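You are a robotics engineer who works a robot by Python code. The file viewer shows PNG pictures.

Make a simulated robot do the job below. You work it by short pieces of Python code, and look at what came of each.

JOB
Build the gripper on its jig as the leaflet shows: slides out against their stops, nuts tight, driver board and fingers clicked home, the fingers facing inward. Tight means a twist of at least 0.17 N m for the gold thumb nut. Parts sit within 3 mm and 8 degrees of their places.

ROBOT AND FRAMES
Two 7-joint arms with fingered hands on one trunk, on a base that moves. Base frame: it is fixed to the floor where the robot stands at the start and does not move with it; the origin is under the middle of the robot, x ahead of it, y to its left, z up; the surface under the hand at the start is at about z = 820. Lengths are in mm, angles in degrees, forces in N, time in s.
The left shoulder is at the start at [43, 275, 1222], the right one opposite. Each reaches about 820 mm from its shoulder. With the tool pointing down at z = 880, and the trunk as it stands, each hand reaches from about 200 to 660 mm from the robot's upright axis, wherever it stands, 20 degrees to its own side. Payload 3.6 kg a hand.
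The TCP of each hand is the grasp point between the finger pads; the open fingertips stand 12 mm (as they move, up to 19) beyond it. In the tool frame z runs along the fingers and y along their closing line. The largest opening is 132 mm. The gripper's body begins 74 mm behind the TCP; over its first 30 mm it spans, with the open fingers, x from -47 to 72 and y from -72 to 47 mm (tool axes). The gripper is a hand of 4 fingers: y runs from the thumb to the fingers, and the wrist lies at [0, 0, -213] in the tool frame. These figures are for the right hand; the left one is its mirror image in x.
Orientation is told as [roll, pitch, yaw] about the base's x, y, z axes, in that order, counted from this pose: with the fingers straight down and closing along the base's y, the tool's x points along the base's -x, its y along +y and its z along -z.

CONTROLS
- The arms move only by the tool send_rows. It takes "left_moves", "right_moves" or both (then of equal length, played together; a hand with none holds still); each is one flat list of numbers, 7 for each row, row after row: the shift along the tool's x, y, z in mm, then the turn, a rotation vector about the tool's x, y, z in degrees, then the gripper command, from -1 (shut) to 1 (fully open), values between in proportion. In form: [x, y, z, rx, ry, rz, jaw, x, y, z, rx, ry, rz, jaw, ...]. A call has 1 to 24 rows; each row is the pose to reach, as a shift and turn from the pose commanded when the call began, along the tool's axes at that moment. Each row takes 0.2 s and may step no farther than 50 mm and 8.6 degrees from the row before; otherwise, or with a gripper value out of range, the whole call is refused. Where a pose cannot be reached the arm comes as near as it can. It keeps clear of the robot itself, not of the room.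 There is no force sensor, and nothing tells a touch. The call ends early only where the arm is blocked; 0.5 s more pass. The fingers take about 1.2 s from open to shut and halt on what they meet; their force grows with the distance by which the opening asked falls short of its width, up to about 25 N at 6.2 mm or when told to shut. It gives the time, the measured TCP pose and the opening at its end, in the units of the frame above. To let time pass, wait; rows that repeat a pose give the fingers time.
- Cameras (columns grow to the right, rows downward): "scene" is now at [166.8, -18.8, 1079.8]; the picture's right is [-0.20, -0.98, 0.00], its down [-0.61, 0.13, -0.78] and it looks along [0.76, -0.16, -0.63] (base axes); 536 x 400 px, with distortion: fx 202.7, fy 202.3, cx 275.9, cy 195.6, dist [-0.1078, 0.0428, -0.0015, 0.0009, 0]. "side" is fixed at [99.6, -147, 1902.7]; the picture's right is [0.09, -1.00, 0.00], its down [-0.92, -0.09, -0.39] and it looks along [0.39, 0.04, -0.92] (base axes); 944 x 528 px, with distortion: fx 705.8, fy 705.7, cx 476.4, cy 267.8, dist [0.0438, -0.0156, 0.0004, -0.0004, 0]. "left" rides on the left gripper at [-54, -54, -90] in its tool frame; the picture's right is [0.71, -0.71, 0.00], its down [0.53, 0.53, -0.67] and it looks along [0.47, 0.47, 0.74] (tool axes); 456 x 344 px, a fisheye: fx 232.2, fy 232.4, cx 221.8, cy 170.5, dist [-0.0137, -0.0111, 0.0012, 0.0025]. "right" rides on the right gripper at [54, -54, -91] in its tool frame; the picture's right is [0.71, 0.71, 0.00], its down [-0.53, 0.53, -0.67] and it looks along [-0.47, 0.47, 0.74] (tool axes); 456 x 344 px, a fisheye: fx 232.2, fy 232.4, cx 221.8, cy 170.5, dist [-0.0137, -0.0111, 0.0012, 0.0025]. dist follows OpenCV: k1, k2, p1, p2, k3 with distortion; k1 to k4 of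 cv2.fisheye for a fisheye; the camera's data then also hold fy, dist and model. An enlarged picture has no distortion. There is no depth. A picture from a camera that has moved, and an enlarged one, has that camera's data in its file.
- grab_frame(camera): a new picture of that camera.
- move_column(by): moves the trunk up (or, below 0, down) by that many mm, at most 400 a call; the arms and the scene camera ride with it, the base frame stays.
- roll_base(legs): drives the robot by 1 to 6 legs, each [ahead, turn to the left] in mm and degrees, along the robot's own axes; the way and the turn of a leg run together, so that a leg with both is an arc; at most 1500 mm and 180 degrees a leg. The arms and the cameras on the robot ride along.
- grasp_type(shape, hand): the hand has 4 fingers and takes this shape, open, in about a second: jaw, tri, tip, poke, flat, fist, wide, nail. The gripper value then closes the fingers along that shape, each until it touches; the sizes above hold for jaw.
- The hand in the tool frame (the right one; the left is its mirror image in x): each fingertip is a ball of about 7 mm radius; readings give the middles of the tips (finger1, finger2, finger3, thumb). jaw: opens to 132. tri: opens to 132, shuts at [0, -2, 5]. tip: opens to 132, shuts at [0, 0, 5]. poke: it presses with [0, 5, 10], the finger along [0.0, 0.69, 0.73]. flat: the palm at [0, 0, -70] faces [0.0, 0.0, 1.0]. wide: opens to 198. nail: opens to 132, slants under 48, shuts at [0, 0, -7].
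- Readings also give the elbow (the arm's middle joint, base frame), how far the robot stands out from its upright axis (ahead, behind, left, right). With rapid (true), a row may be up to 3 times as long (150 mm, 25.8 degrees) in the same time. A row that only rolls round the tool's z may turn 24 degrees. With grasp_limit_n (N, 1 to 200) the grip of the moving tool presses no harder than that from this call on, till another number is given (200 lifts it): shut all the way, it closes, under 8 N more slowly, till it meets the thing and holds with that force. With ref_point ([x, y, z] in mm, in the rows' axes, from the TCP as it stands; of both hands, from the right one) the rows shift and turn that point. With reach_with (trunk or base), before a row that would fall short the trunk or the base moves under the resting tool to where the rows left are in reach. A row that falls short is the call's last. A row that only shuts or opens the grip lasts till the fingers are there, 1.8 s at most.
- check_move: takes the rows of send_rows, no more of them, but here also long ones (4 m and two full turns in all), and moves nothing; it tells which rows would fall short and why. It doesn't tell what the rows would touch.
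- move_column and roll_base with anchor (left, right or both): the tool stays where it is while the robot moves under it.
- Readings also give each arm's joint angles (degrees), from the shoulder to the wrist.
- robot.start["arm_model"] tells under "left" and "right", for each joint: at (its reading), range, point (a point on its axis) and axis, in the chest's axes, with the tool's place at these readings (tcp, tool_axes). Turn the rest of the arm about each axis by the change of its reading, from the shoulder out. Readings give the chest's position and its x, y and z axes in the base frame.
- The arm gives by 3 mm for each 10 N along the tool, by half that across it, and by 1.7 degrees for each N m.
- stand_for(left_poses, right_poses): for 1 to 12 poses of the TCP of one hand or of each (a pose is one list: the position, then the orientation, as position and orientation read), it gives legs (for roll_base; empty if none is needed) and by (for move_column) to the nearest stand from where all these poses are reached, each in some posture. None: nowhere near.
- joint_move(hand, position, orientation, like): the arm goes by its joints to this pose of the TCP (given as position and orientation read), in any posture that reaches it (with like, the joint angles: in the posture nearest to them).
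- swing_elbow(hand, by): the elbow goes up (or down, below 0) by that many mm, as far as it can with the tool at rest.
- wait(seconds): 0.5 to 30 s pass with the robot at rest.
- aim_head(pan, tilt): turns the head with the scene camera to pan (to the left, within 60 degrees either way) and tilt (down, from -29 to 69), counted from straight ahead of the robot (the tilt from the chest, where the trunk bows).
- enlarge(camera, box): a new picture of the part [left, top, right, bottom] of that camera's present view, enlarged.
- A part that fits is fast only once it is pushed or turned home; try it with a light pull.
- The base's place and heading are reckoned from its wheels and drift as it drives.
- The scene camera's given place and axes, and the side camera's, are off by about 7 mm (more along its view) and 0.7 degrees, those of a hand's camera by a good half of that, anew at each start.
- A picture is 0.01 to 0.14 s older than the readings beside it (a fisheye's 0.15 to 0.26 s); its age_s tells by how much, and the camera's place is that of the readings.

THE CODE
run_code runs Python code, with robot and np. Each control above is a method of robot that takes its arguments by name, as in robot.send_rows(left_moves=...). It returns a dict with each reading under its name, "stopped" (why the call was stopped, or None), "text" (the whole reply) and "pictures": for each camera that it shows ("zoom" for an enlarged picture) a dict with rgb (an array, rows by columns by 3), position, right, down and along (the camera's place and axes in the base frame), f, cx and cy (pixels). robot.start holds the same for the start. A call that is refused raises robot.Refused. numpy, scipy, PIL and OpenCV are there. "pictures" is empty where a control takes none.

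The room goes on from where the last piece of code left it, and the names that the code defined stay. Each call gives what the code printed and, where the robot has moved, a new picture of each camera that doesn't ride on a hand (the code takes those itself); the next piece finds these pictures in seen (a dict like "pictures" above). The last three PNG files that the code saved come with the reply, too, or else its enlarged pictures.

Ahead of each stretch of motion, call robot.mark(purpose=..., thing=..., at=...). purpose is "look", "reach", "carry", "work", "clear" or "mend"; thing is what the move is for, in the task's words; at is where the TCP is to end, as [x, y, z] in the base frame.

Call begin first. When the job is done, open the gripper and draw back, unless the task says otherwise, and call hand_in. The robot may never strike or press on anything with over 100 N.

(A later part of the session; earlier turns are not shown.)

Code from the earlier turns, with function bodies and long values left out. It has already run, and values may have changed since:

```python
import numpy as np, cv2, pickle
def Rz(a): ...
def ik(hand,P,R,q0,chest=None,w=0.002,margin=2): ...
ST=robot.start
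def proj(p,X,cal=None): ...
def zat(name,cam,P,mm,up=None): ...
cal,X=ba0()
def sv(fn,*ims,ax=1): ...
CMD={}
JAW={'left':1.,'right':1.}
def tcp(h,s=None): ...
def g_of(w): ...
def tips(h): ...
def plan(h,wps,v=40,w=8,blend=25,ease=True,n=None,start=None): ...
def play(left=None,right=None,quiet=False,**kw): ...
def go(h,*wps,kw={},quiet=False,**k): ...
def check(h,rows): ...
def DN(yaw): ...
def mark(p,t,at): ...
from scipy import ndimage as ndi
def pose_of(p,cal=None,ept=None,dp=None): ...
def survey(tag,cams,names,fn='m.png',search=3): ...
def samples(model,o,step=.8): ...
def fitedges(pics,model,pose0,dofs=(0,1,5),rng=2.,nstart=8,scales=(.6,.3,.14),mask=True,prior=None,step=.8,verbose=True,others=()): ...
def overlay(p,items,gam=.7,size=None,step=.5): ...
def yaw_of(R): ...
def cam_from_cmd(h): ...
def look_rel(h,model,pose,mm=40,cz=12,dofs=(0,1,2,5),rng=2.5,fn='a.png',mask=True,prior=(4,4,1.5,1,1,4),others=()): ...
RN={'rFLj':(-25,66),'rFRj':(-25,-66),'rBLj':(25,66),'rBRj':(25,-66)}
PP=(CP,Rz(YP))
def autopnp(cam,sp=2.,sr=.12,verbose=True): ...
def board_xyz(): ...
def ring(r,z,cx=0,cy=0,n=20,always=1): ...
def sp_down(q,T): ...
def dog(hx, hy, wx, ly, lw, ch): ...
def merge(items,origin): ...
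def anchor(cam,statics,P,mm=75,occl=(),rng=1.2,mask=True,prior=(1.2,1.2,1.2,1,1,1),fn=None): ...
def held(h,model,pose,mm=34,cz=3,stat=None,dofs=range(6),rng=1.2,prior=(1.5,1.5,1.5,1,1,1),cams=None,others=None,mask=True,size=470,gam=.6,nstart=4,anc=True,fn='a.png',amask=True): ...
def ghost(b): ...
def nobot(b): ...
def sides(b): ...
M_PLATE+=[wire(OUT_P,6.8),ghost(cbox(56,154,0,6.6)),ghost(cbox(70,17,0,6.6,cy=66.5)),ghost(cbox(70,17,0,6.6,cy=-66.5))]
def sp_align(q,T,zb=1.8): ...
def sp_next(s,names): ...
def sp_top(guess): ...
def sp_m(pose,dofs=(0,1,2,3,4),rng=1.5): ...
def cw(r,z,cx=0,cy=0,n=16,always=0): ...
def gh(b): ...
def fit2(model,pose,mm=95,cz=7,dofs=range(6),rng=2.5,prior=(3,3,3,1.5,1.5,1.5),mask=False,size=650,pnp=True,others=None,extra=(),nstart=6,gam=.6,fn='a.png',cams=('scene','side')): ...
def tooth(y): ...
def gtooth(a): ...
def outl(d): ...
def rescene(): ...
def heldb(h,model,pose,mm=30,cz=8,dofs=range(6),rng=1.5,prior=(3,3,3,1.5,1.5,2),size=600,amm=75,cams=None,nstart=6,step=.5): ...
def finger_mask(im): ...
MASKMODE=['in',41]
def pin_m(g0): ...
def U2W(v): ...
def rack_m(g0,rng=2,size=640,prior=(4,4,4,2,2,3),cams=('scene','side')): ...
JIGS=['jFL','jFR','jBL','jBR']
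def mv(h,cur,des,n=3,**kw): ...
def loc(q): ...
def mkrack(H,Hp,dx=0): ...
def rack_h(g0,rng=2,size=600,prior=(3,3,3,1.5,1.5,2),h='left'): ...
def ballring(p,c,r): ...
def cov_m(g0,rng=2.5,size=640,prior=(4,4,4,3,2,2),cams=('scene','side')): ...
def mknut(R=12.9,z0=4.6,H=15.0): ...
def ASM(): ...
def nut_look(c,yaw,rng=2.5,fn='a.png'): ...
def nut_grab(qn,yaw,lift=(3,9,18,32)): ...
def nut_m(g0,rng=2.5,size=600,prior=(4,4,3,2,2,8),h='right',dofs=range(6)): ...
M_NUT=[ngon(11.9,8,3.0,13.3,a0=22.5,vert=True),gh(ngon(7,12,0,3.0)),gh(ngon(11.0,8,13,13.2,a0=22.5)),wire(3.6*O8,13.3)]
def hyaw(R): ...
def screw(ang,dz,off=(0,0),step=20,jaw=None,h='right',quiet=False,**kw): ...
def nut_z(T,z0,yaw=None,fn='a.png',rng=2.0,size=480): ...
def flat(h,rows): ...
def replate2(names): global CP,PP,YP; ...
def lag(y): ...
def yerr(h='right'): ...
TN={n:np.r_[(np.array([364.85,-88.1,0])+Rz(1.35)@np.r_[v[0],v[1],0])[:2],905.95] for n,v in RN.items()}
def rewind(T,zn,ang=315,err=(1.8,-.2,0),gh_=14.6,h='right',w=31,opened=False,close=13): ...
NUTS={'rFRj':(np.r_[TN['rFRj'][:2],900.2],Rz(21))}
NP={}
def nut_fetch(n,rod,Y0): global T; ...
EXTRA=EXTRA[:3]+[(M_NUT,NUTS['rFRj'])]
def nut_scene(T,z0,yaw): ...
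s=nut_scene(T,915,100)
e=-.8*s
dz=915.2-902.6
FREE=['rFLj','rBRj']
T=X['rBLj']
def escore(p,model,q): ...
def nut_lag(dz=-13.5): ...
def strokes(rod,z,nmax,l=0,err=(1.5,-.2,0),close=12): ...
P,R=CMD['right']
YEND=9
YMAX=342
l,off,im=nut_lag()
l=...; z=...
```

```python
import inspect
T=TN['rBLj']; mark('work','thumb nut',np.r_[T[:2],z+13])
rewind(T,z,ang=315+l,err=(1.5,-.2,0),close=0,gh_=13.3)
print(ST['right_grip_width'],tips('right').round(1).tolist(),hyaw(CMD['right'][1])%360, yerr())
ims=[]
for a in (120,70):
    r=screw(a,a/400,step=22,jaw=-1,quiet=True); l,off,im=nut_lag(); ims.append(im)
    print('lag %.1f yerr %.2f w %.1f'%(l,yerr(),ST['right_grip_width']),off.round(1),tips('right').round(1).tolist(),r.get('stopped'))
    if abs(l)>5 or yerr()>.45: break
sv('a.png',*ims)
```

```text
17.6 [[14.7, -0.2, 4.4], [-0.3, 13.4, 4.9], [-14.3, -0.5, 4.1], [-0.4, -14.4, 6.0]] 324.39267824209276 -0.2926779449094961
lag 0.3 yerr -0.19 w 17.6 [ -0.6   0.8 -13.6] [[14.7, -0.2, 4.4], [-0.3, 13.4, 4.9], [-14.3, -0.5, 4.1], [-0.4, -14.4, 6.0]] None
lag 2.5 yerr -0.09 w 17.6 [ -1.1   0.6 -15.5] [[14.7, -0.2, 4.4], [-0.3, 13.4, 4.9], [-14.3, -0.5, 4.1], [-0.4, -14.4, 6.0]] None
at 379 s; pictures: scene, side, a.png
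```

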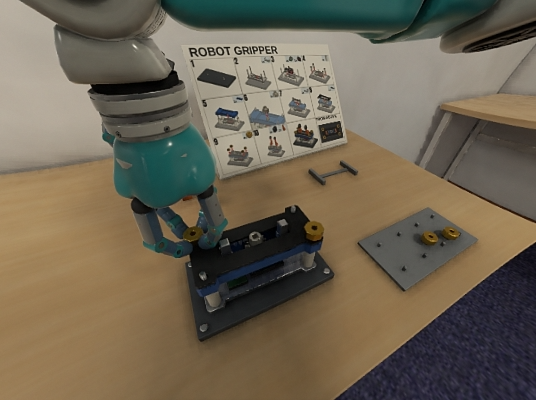

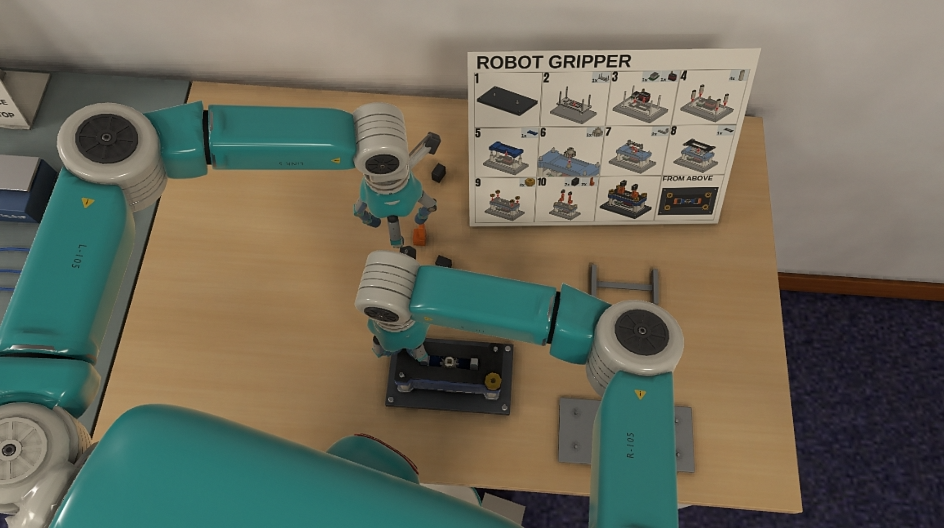

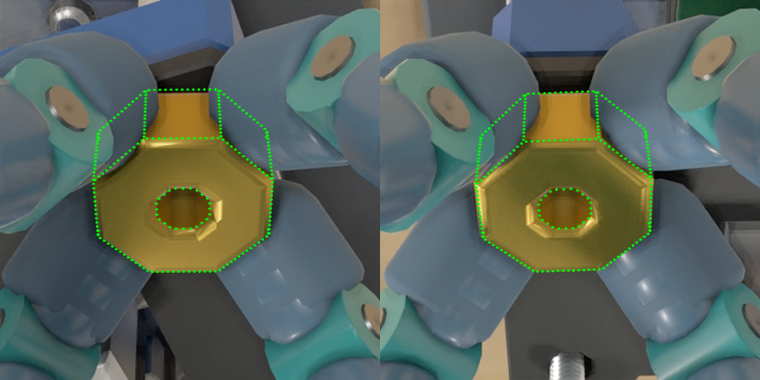

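```python
ims=[]
for a in (45,40,35):
    r=screw(a,a/500,step=18,jaw=-1,quiet=True); l,off,im=nut_lag(); ims.append(im)
    print('yaw %.0f lag %.1f yerr %.2f w %.1f'%(hyaw(CMD['right'][1])%360,l,yerr(),ST['right_grip_width']),off.round(1),tips('right').round(1).tolist(),r.get('stopped'))
    if abs(l)>6 or yerr()>.4: break
sv('a.png',*ims)
```

```text
yaw 89 lag 0.3 yerr 0.11 w 17.6 [ -0.5   1.3 -14.5] [[14.7, -0.2, 4.4], [-0.3, 13.4, 4.9], [-14.3, -0.5, 4.1], [-0.4, -14.4, 6.0]] None
yaw 49 lag 1.8 yerr 0.01 w 17.3 [  0.2  -0.1 -13.7] [[14.7, -0.2, 4.4], [-0.3, 13.4, 4.9], [-14.3, -0.5, 4.1], [-0.4, -14.4, 6.0]] None
yaw 14 lag 3.0 yerr 0.31 w 17.3 [  0.2  -0.2 -13.1] [[14.7, -0.2, 4.4], [-0.3, 13.4, 4.9], [-14.3, -0.5, 4.1], [-0.4, -14.4, 6.0]] None
at 382 s; pictures: scene, side, a.png
```

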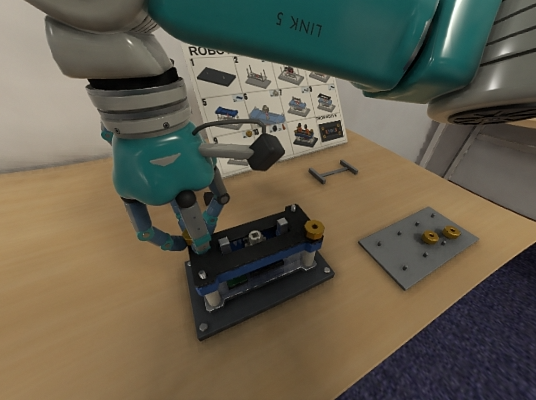

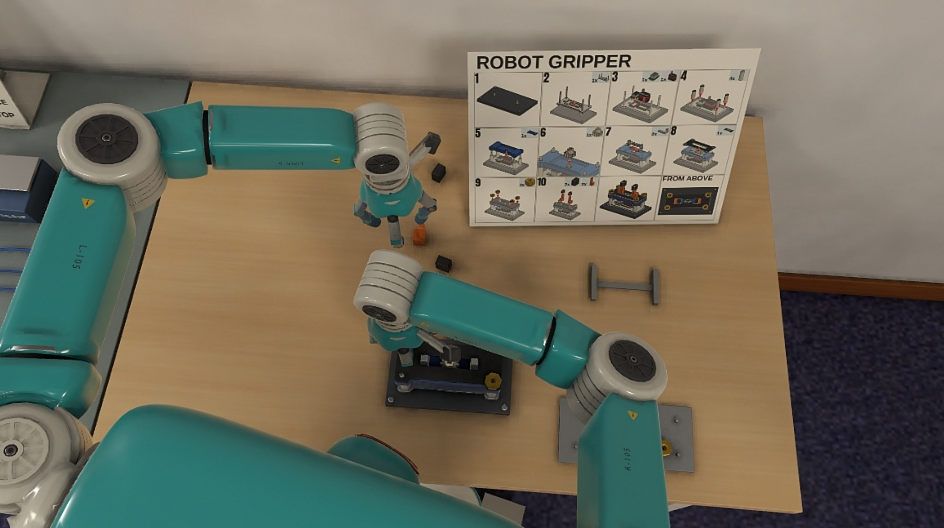

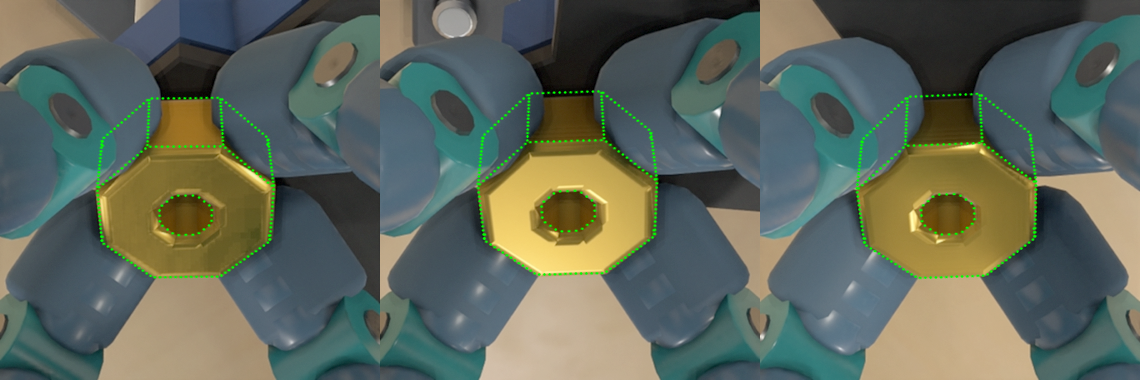

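```python
z=900.4
rewind(T,z,ang=180+l,err=(1.5,-.2,0),close=0,gh_=13.3)
print(ST['right_grip_width'],tips('right').round(1).tolist(),hyaw(CMD['right'][1])%360, yerr())
l,off,im=nut_lag(); ims=[im]; print('lag',l,off)
for a in (30,25,25):
    r=screw(a,a/500,step=15,jaw=-1,quiet=True); l,off,im=nut_lag(); ims.append(im)
    print('yaw %.0f lag %.1f yerr %.2f w %.1f'%(hyaw(CMD['right'][1])%360,l,yerr(),ST['right_grip_width']),off.round(1),tips('right').round(1).tolist(),r.get('stopped'))
    if abs(l)>6 or yerr()>.4: break
sv('a.png',*ims)
```

```text
18.2 [[14.2, -0.2, 5.7], [-0.1, 14.9, 5.9], [-15.2, 0.2, 4.6], [-0.5, -13.7, 4.4]] 197.34573961996358 -0.1453902581480957
lag 1.0873879702255635 [ -0.98  -0.05 -12.63]
yaw 167 lag 12.5 yerr 0.45 w 18.1 [ -2.4  -1.4 -16.5] [[11.8, -0.5, 3.7], [-0.6, 12.3, 4.2], [-11.8, 0.7, 3.6], [-0.6, -12.5, 3.5]] None
at 389 s; pictures: scene, side, a.png
```

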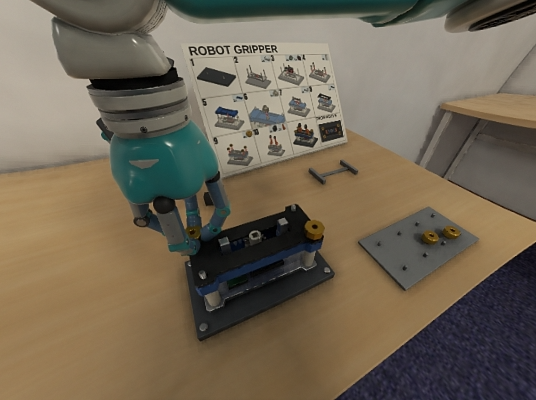

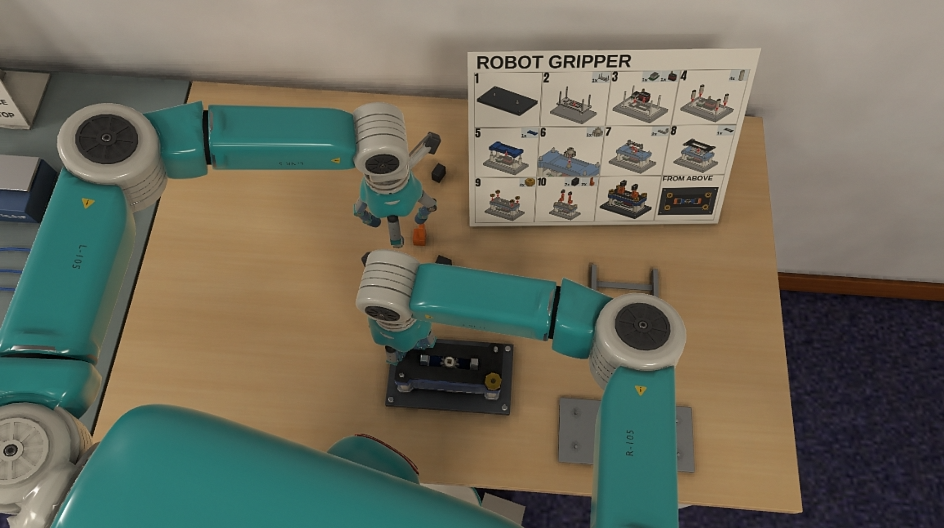

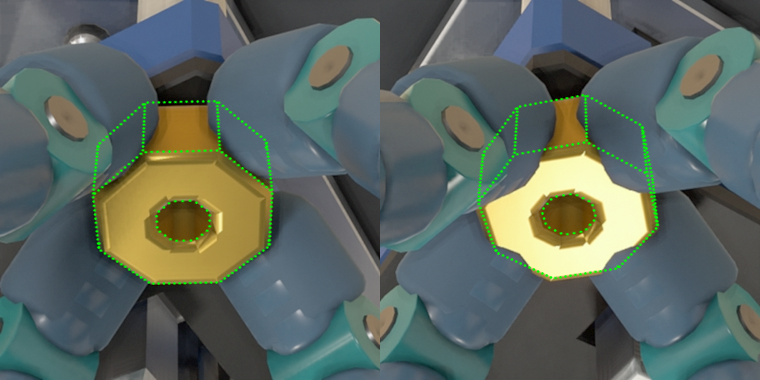

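```python
for a in (8,8):
    r=screw(a,0,step=15,jaw=-1,quiet=True); print('yaw %.0f yerr %.2f w %.1f'%(hyaw(CMD['right'][1])%360,yerr(),ST['right_grip_width']),tips('right').round(1).tolist(),r.get('stopped'))
l,off,im=nut_lag(); print(l,off)
zz,y,im2=nut_z(TN['rBLj'],900.3,fn=None); sv('a.png',im,im2)
print(NUTS, EXTRA.keys() if hasattr(EXTRA,'keys') else [type(e) for e in EXTRA]); print(FREE, RN)
```

```text
yaw 159 yerr 0.65 w 18.1 [[11.8, -0.5, 3.7], [-0.6, 12.3, 4.2], [-11.8, 0.7, 3.6], [-0.6, -12.5, 3.5]] None
yaw 151 yerr 0.45 w 18.1 [[11.8, -0.5, 3.7], [-0.6, 12.3, 4.2], [-11.8, 0.7, 3.6], [-0.6, -12.5, 3.5]] None
12.487273386388097 [ -1.73  -0.78 -14.65]
nut z 900.38 side off 0.03 yaw%45 29.0 hand yaw%45 16.3 cmd z 913.6
{'rFRj': (array([ 341.41, -154.67,  900.2 ]), array([[ 0.93, -0.36,  0.  ],
       [ 0.36,  0.93,  0.  ],
       [ 0.  ,  0.  ,  1.  ]]))} [<class 'tuple'>, <class 'tuple'>, <class 'tuple'>, <class 'tuple'>]
['rFLj', 'rBRj'] {'rFLj': (-25, 66), 'rFRj': (-25, -66), 'rBLj': (25, 66), 'rBRj': (25, -66)}
at 391 s; pictures: scene, side, a.png
```

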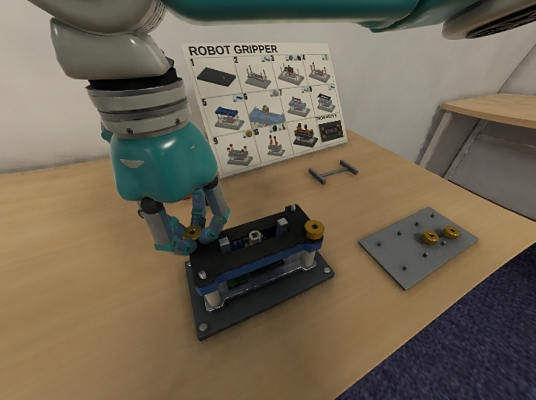

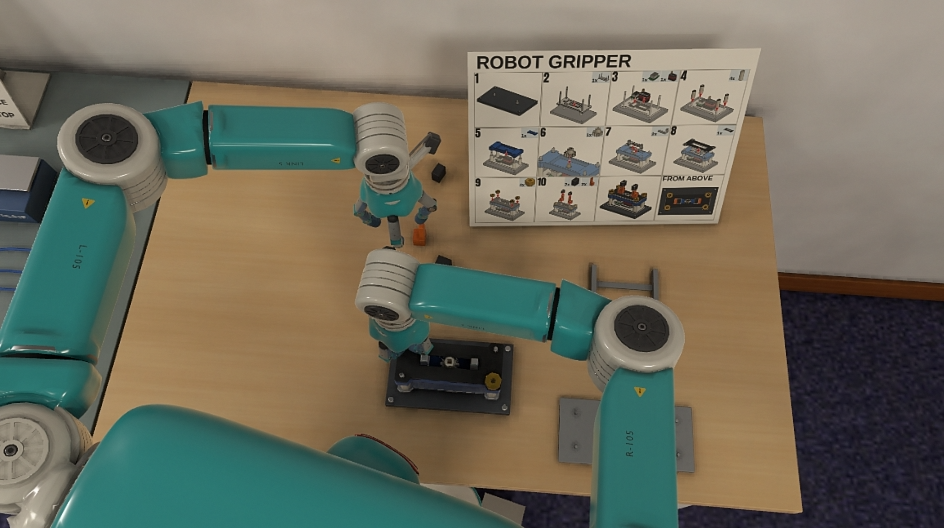

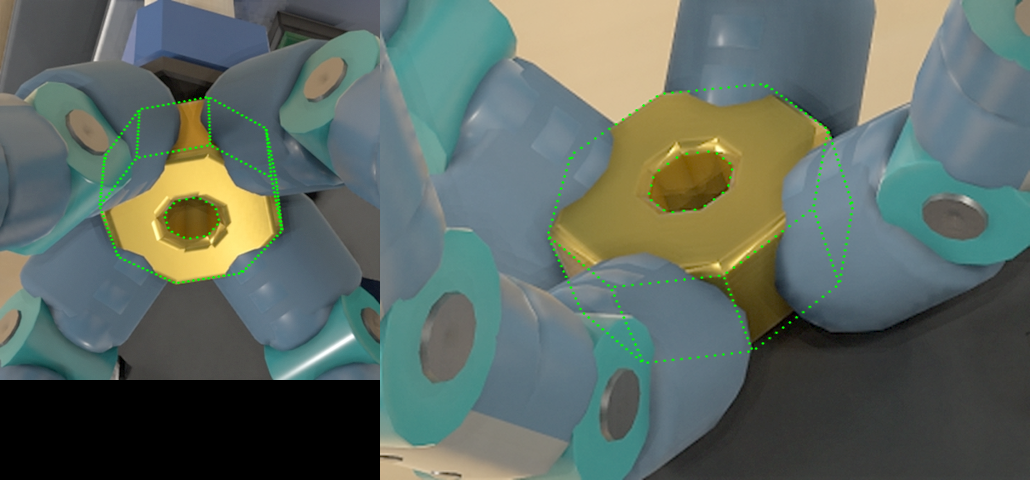

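```python
r=screw(14,0,step=15,jaw=-1,quiet=True); print('yaw %.0f yerr %.2f w %.1f'%(hyaw(CMD['right'][1])%360,yerr(),ST['right_grip_width']),tips('right').round(1).tolist(),r.get('stopped'))
l,off,im=nut_lag(); print(l,off)
zz,y,im2=nut_z(TN['rBLj'],900.3,fn=None); sv('a.png',im,im2)
```

```text
yaw 137 yerr 0.45 w 18.1 [[11.2, 0.0, 3.0], [-0.2, 11.2, 3.0], [-11.6, 0.0, 2.8], [0.2, -11.4, 2.4]] None
12.576851040489686 [ -1.38   0.28 -15.26]
nut z 900.00 side off 0.25 yaw%45 14.1 hand yaw%45 2.3 cmd z 913.6
at 392 s; pictures: scene, side, a.png
```

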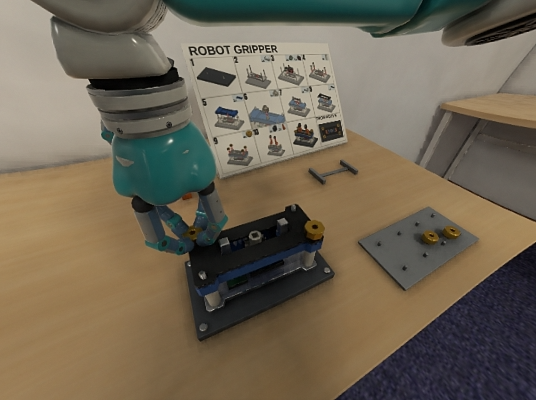

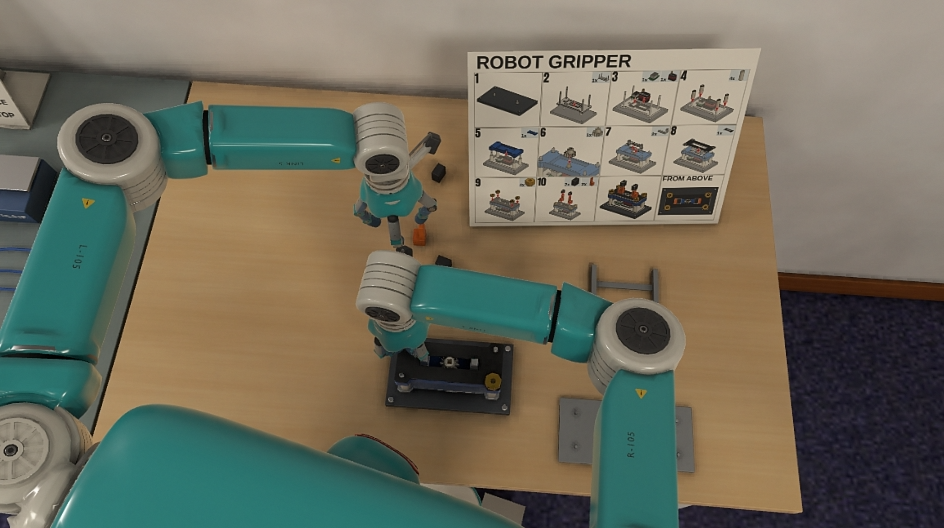

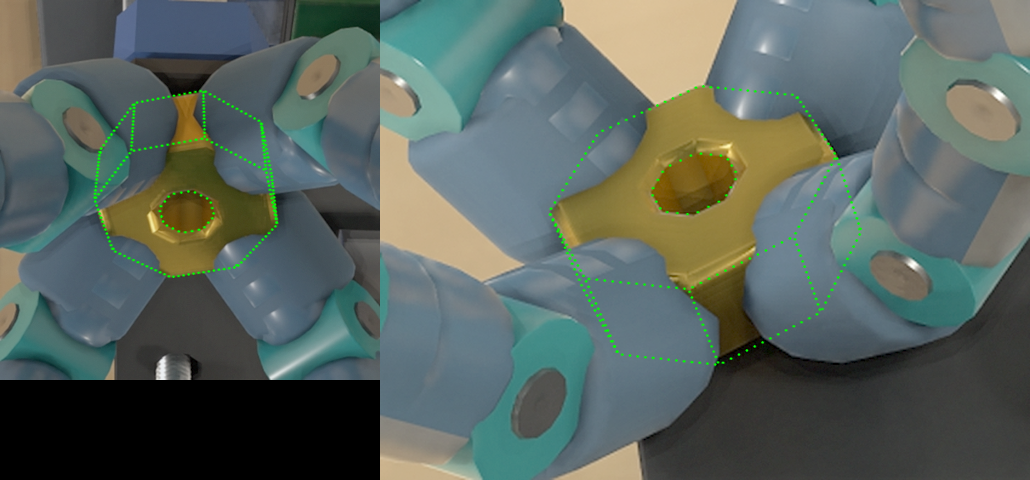

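```python
ims=[]
for a in (16,16):
    r=screw(a,0,step=15,jaw=-1,quiet=True); l,off,im=nut_lag(); ims.append(im)
    print('yaw %.0f lag %.1f yerr %.2f w %.1f'%(hyaw(CMD['right'][1])%360,l,yerr(),ST['right_grip_width']),off.round(1),tips('right').round(1).tolist(),r.get('stopped'))
    if abs(l-12.5)>6 or yerr()>.8: break
zz,y,im2=nut_z(TN['rBLj'],900.3,fn=None); sv('a.png',*ims,im2)
```

```text
yaw 121 lag 15.2 yerr 0.45 w 18.1 [ -0.5  -0.1 -14.9] [[11.2, 0.0, 3.0], [0.2, 11.1, 3.4], [-11.6, 0.0, 2.8], [0.2, -11.4, 2.4]] None
yaw 105 lag 14.8 yerr 0.75 w 18.4 [ -1.4   0.1 -15.2] [[11.2, 0.0, 3.0], [0.2, 11.1, 3.4], [-11.6, 0.0, 2.8], [0.2, -11.4, 2.4]] None
nut z 900.74 side off 0.32 yaw%45 29.5 hand yaw%45 15.3 cmd z 913.6
at 393 s; pictures: scene, side, a.png
```

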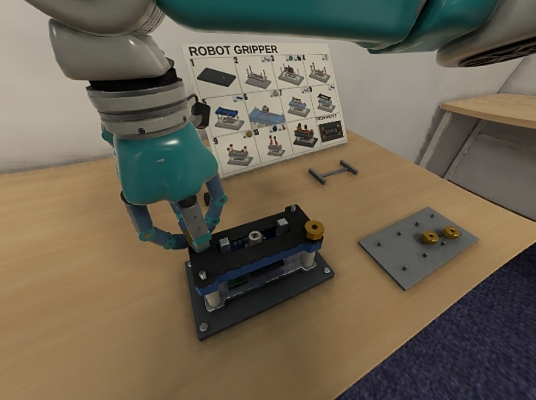

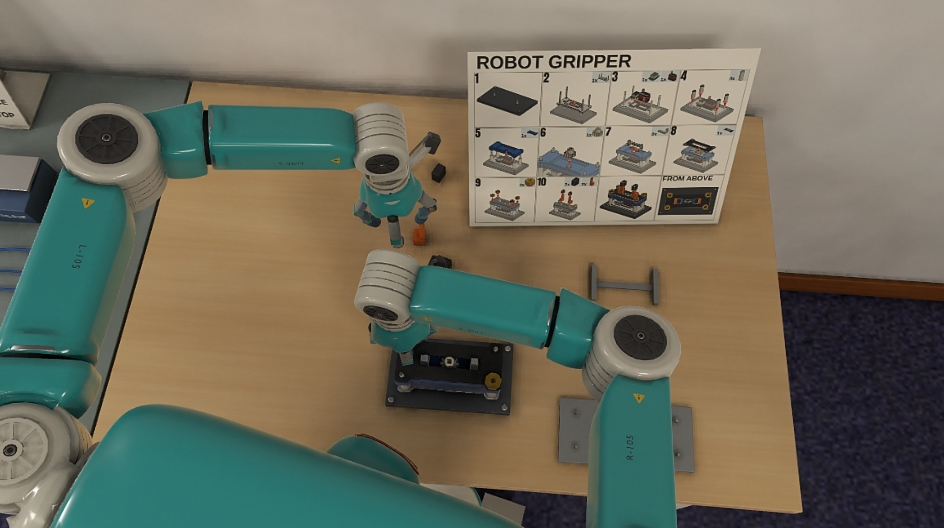

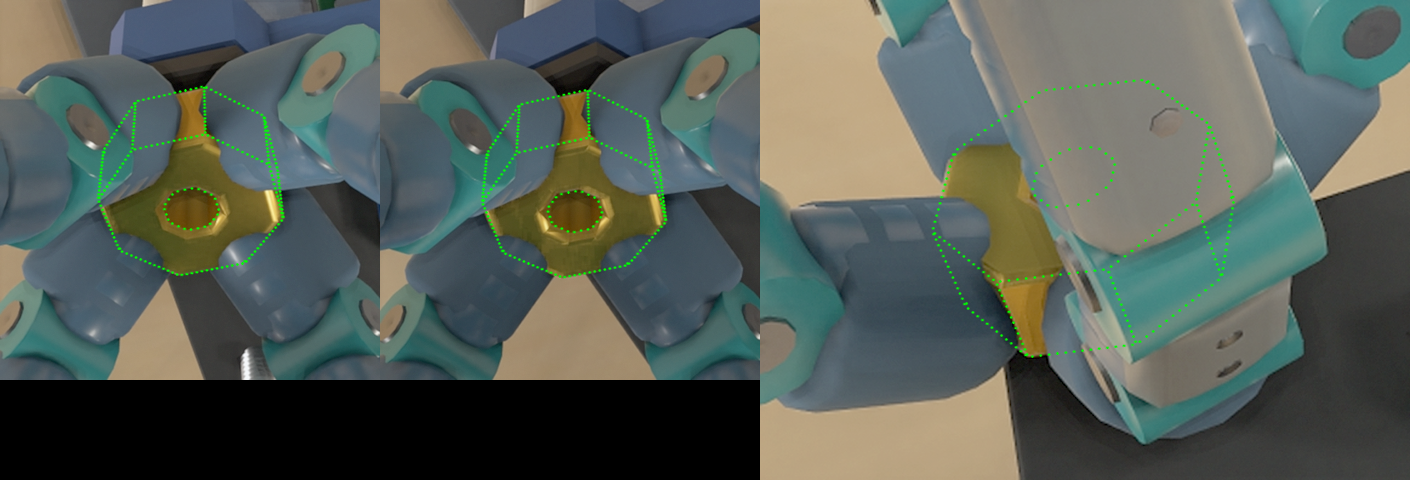

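```python
NUTS['rBLj']=(np.r_[TN['rBLj'][:2],900.2],Rz(29.5)); EXTRA.append((M_NUT,NUTS['rBLj']))
import dis
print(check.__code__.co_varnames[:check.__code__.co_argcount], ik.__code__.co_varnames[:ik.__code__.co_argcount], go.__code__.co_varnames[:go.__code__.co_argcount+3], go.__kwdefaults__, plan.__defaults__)
for rod in ('rFLj','rBRj'):
    P=np.r_[TN[rod][:2],915]-[1.5,0,0]
    y0=hyaw(CMD['right'][1])%360
    rows=[(P+[0,0,30],DN(y0),0),(P,DN(y0),0)]+[(P,DN(y),0) for y in (60,20,9,60,140,220,300,330,342)]
    r=check('right',rows); print(rod,r if isinstance(r,str) else (r['text'] if r else r))
```

```text
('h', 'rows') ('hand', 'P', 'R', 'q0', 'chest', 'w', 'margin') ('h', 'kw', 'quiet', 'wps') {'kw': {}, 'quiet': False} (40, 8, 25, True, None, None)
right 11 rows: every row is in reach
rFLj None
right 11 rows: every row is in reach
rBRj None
at 393 s; pictures: scene, side
```

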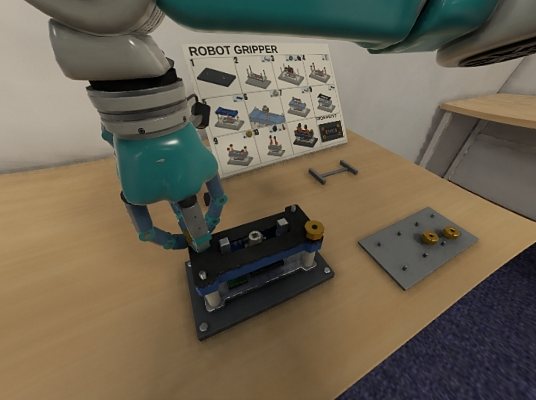

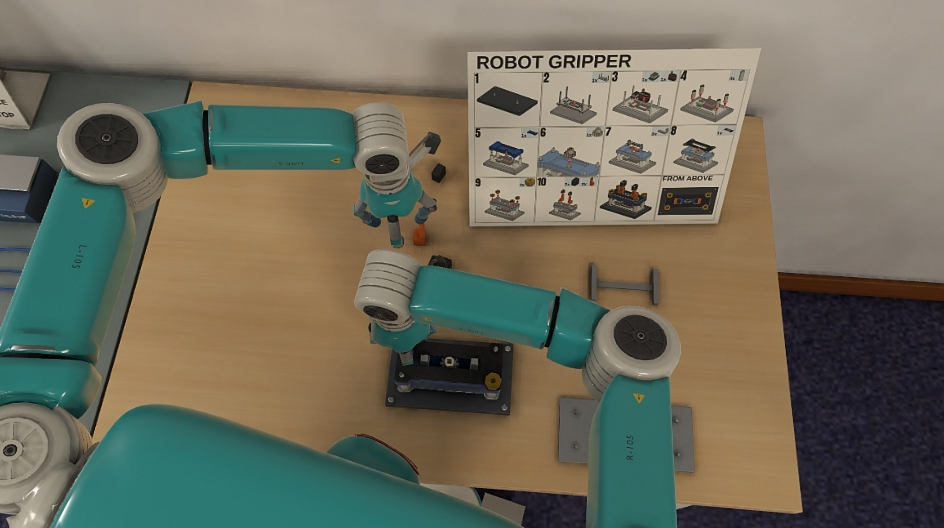

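```python
def rewind(T,zn,ang=315,err=(1.8,-.2,0),gh_=14.6,h='right',w=30,opened=False,close=13,lift=5.5):
    P,R=CMD[h]; Pn=np.r_[T[:2],zn+gh_]-err; up=Pn+[0,0,lift]
    if not opened: play(**{h:[(P,R,g_of(w))]},quiet=True,grasp_limit_n=200)
    n=int(np.ceil((ang-16)/23.5)); rows=[(up,Rz(8)@R,g_of(w))]+[(up,Rz(8+(ang-16)*(i+1)/n)@R,g_of(w)) for i in range(n)]+[(Pn,Rz(ang)@R,g_of(w))]
    play(**{h:rows},quiet=True); play(**{h:[(*CMD[h],g_of(close))]},quiet=True)
YEND=20
q=nut_fetch('n3','rFLj',213)
print(q, CMD['right'][0], tcp('right')[0])
```

```text
edgefit [ 291.48 -367.38  827.54] rpy [ 0.    0.   16.13] moved [-1.08 -0.35  0.99  0.    0.    0.81] [np.float64(3.28)] [186]
[[14.7, 0.2, 3.3], [-0.9, 15.5, 4.2], [-15.3, 0.1, 3.8], [0.1, -15.2, 4.6]] 20.6
edgefit [ 291.22 -366.9   860.03] rpy [-1.56 -2.49 13.75] moved [-0.26  0.47  0.49 -0.87 -2.81 -2.41] [np.float64(3.36)] [106]
in hand [ -0.26   0.47 -14.31] 20.6
right t=405.5 P [339.7 -22.9 927.7] o [  -0.1    0.2 -146.9] meas-cmd [ 3.03 -0.95  0.95] [ 0.19 -0.11  0.1 ] w 21.0 q [  78   13  -78  106 -104   89  -28]
pnp scene dp [ 0.05  0.26 -0.02 -0.02  0.01  0.02] +- [0.24 0.24 0.24] used {'jFL': 0.4, 'jFR': 1.1, 'rBRj': 1.5}
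pnp right dp [-1.42  0.9   0.53  0.05  0.02  0.07] +- [0.42 0.26 0.36] used {'jFL': 0.4, 'jFR': 0.3, 'jBL': 0.2}
   true tcp [339.79 -21.91 927.93] -cmd [3.12 0.04 1.18]
anchor right shift [ 0.42 -0.35 -0.19] ('true-cmd', array([ 3.54, -0.31,  0.99]))
edgefit [339.46 -22.14 913.69] rpy [ 0.    0.   77.65] moved [ 0.09  0.77 -0.21  0.    0.    2.02] [np.float64(2.16), np.float64(3.36)] [258, 181]
offset [ 1.12 -0.18  7.74]
(array([339.46, -22.14, 913.69]), array([[ 0.21, -0.98,  0.  ],
       [ 0.98,  0.21,  0.  ],
       [ 0.  ,  0.  ,  1.  ]])) [336.67 -21.95 926.75] [339.7 -22.9 927.7]
at 406 s; pictures: scene, side, c.png, b.png, a.png
```

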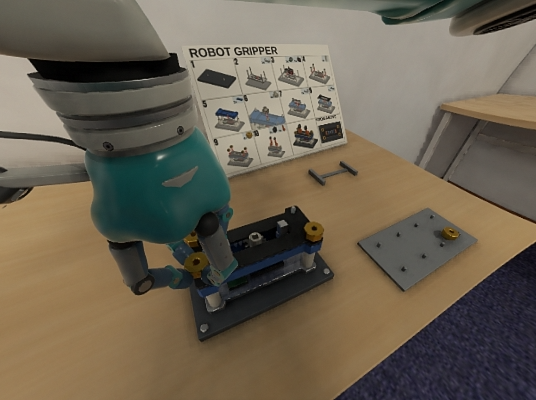

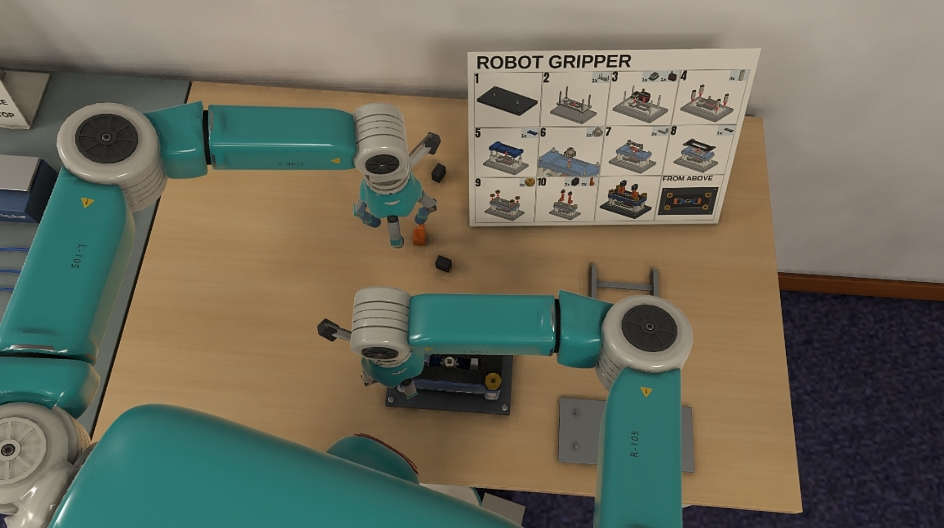

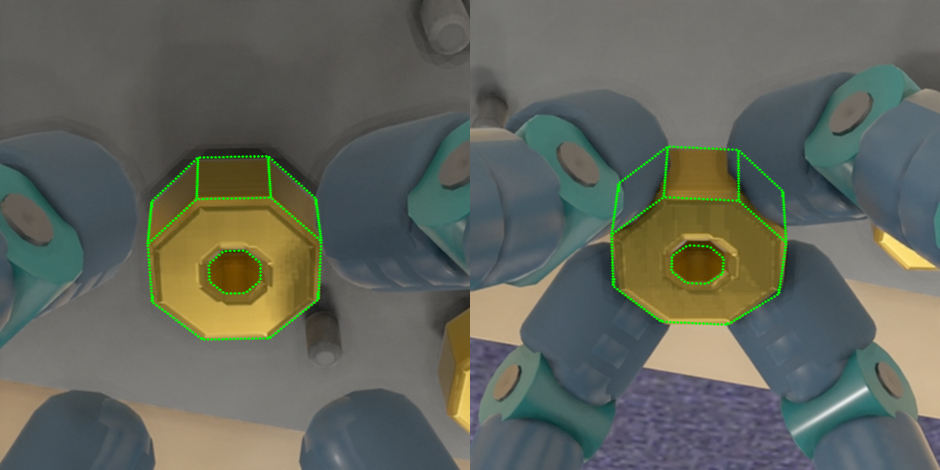

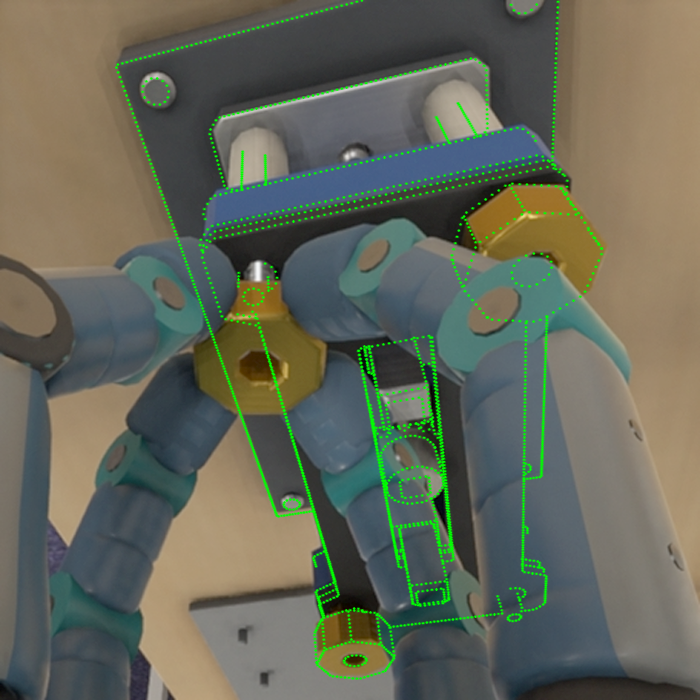

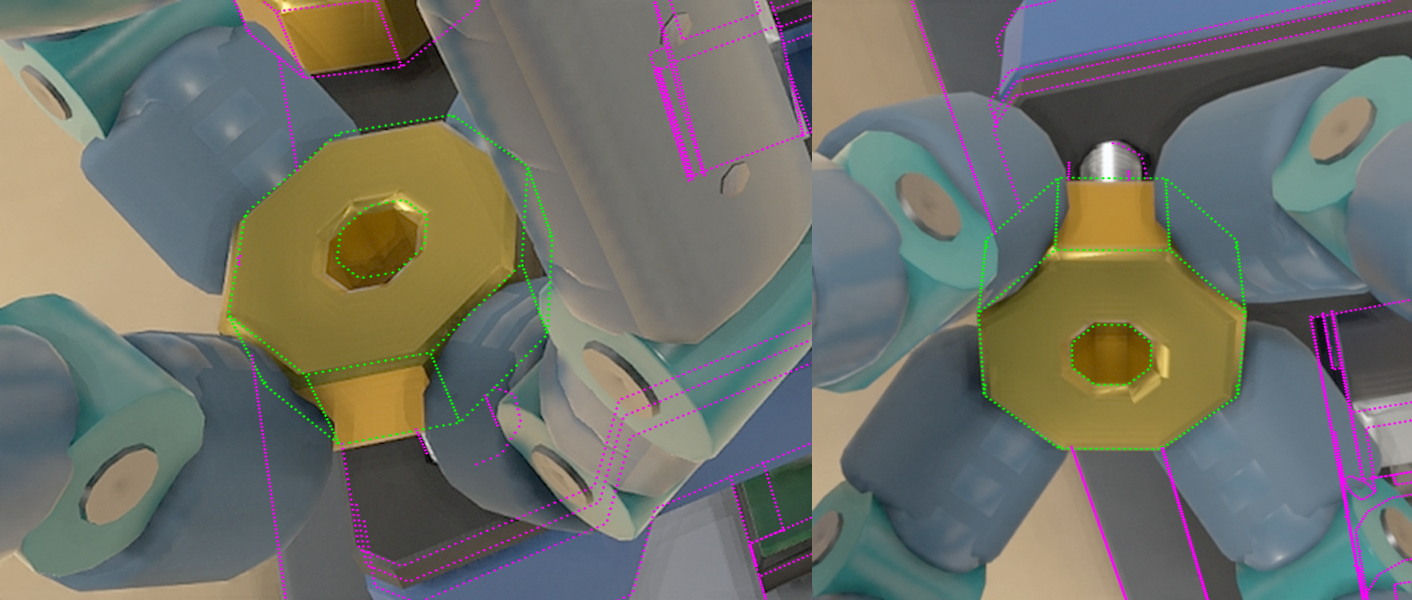

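```python
replate2(['rBRj']); T=X['rFLj']; print(T,TN['rFLj'])
d=nut_scene(T,q[0][2],yaw_of(q[1])); print(d)
p=zat('k_scene','scene',T+[0,0,8],30)
sv('a.png',overlay(p,[(M_NUT,(np.r_[T[:2],q[0][2]],q[1])),(M_PLATE,PP)],gam=.6,size=800,step=.7))
```

```text
plate [364.36 -87.81   0.95] res [0.04 2.18]
[338.27 -22.23 905.95] [338.3  -22.71 905.95]
side offset 0.49749236990313217 along [-0.18  0.98]
[-0.09  0.49  0.  ]
at 406 s; pictures: a.png
```

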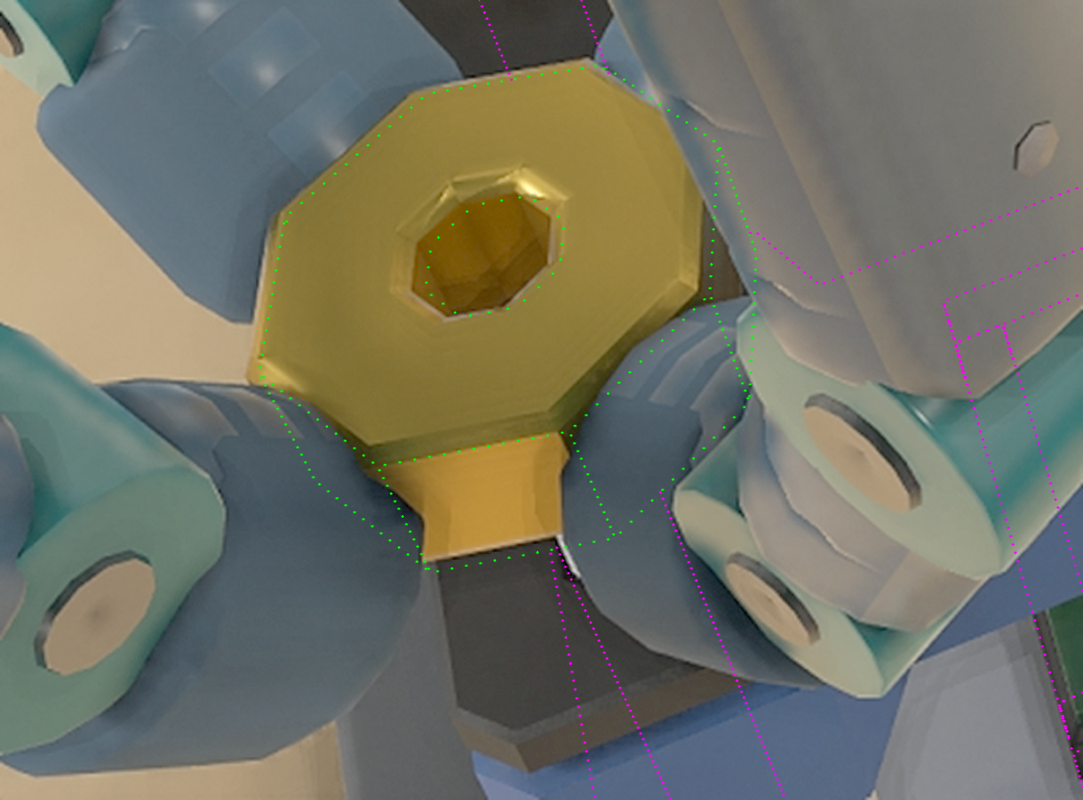

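```python
P,R=CMD['right']; mark('carry','thumb nut',T+[0,0,11])
go('right',(P+[-.2,-.7,-7.2],R),n=3,quiet=True)
q=nut_m((q[0]+[-.6,-.6,-7.2],q[1]),rng=2,dofs=(0,1,2,5)); d=nut_scene(T,q[0][2],yaw_of(q[1])); print(d,CMD['right'][0],tcp('right')[0])
```

```text
pnp scene dp [-0.28 -0.02 -0.15 -0.02 -0.05  0.04] +- [0.21 0.21 0.21] used {'jFL': 1.1, 'jFR': 0.6, 'jBR': 2.6, 'rFLj': 2.2, 'rBRj': 0.5}
pnp right dp [-0.77  0.63  1.49  0.1  -0.04 -0.02] +- [0.27 0.19 0.23] used {'jFL': 0.2, 'jFR': 0.3, 'jBL': 0.4, 'rBLj': 0.3}
   true tcp [339.09 -22.47 920.39] -cmd [2.62 0.19 0.84]
anchor right shift [ 0.46 -0.45 -0.08] ('true-cmd', array([ 3.09, -0.26,  0.76]))
edgefit [338.64 -22.63 906.22] rpy [ 0.    0.   77.73] moved [-0.22  0.11 -0.27  0.    0.    0.08] [np.float64(2.79), np.float64(3.59)] [219, 164]
offset [ 0.37 -0.4   0.27]
side offset 0.23926415118611138 along [-0.18  0.98]
[-0.04  0.24  0.  ] [336.47 -22.65 919.55] [338.9 -22.5 920.4]
at 407 s; pictures: scene, side, b.png, a.png
```

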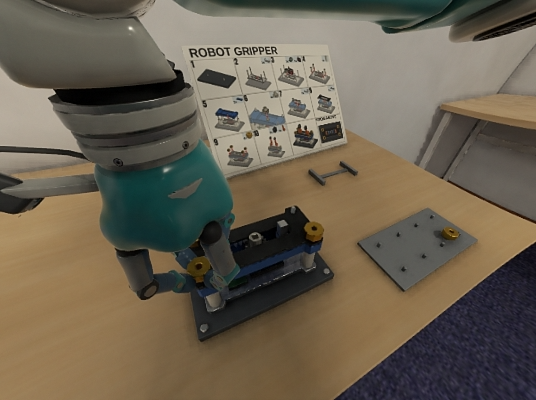

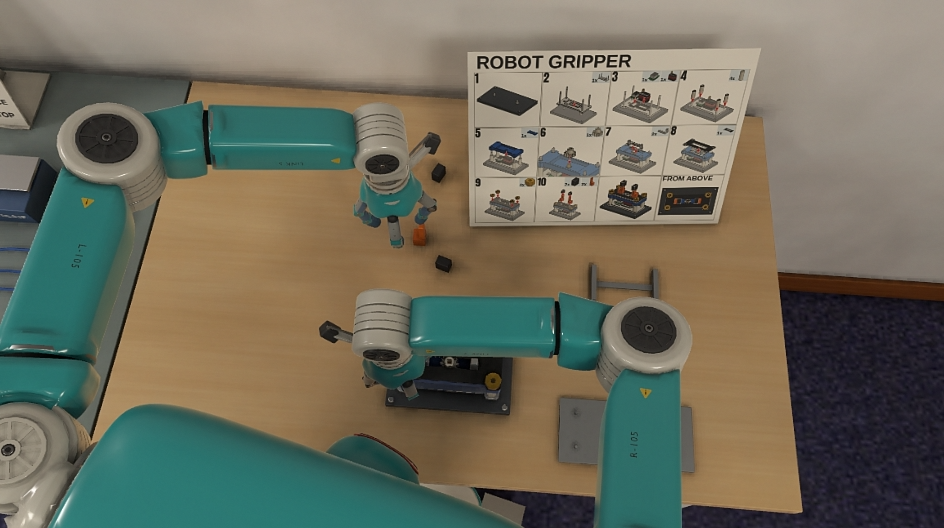

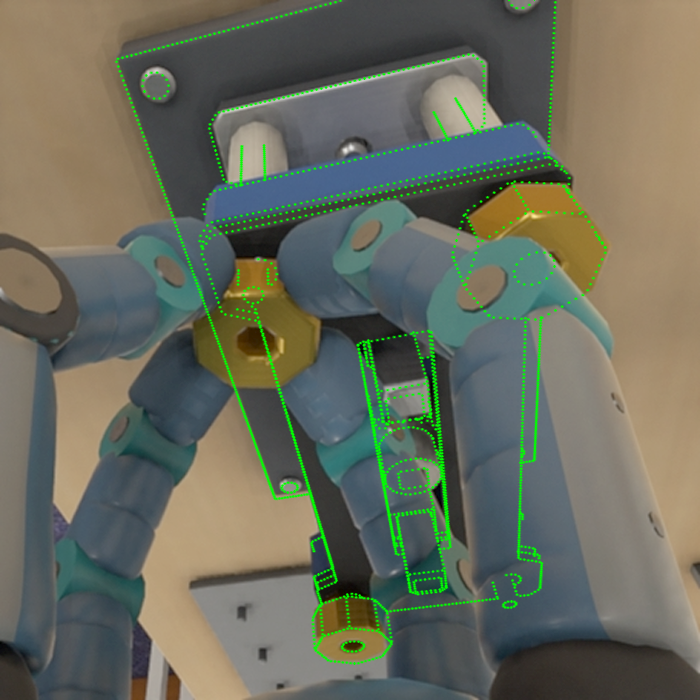

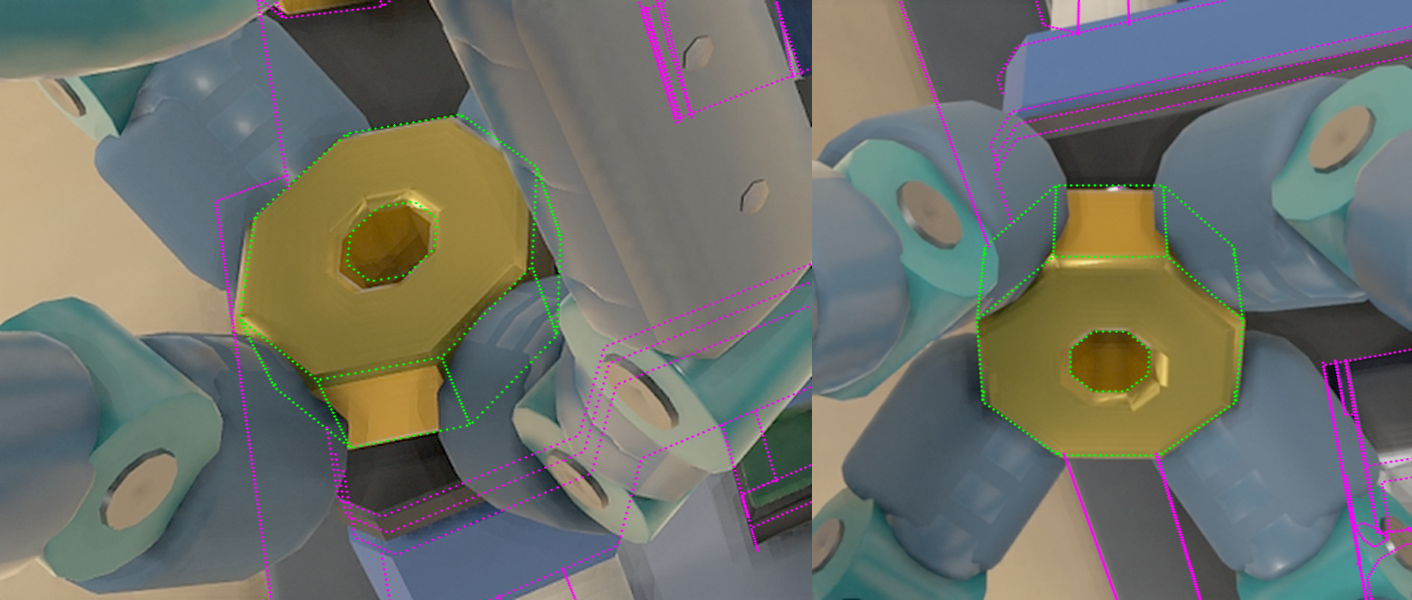

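```python
P,R=CMD['right']; mark('work','thumb nut',T+[0,0,10])
go('right',(P+[-.1,-.15,-3.6],R),n=2,quiet=True)
zz,y,im=nut_z(T,903.5,yaw=yaw_of(q[1]),fn=None); print(tips('right').round(1).tolist())
r=screw(hyaw(R)%360-YEND,.6,step=22,quiet=True); l,off,im2=nut_lag()
print('lag %.1f yerr %.2f w %.1f'%(l,yerr(),ST['right_grip_width']),off.round(1),tips('right').round(1).tolist(),r.get('stopped'),tcp('right')[0],CMD['right'][0]); sv('a.png',im,im2)
```

```text
nut z 904.50 side off 0.29 yaw%45 33.0 hand yaw%45 33.0 cmd z 915.9
[[14.7, 0.2, 3.3], [-0.4, 13.9, 4.2], [-15.3, 0.1, 3.8], [0.1, -15.2, 4.6]]
lag 0.6 yerr -0.30 w 22.0 [  1.3  -0.2 -13.9] [[14.0, 0.0, 4.1], [-0.4, 13.9, 4.2], [-14.4, -0.4, 4.1], [0.6, -14.1, 4.1]] None [339.  -22.1 915.8] [336.37 -22.8  915.35]
at 410 s; pictures: scene, side, a.png
```

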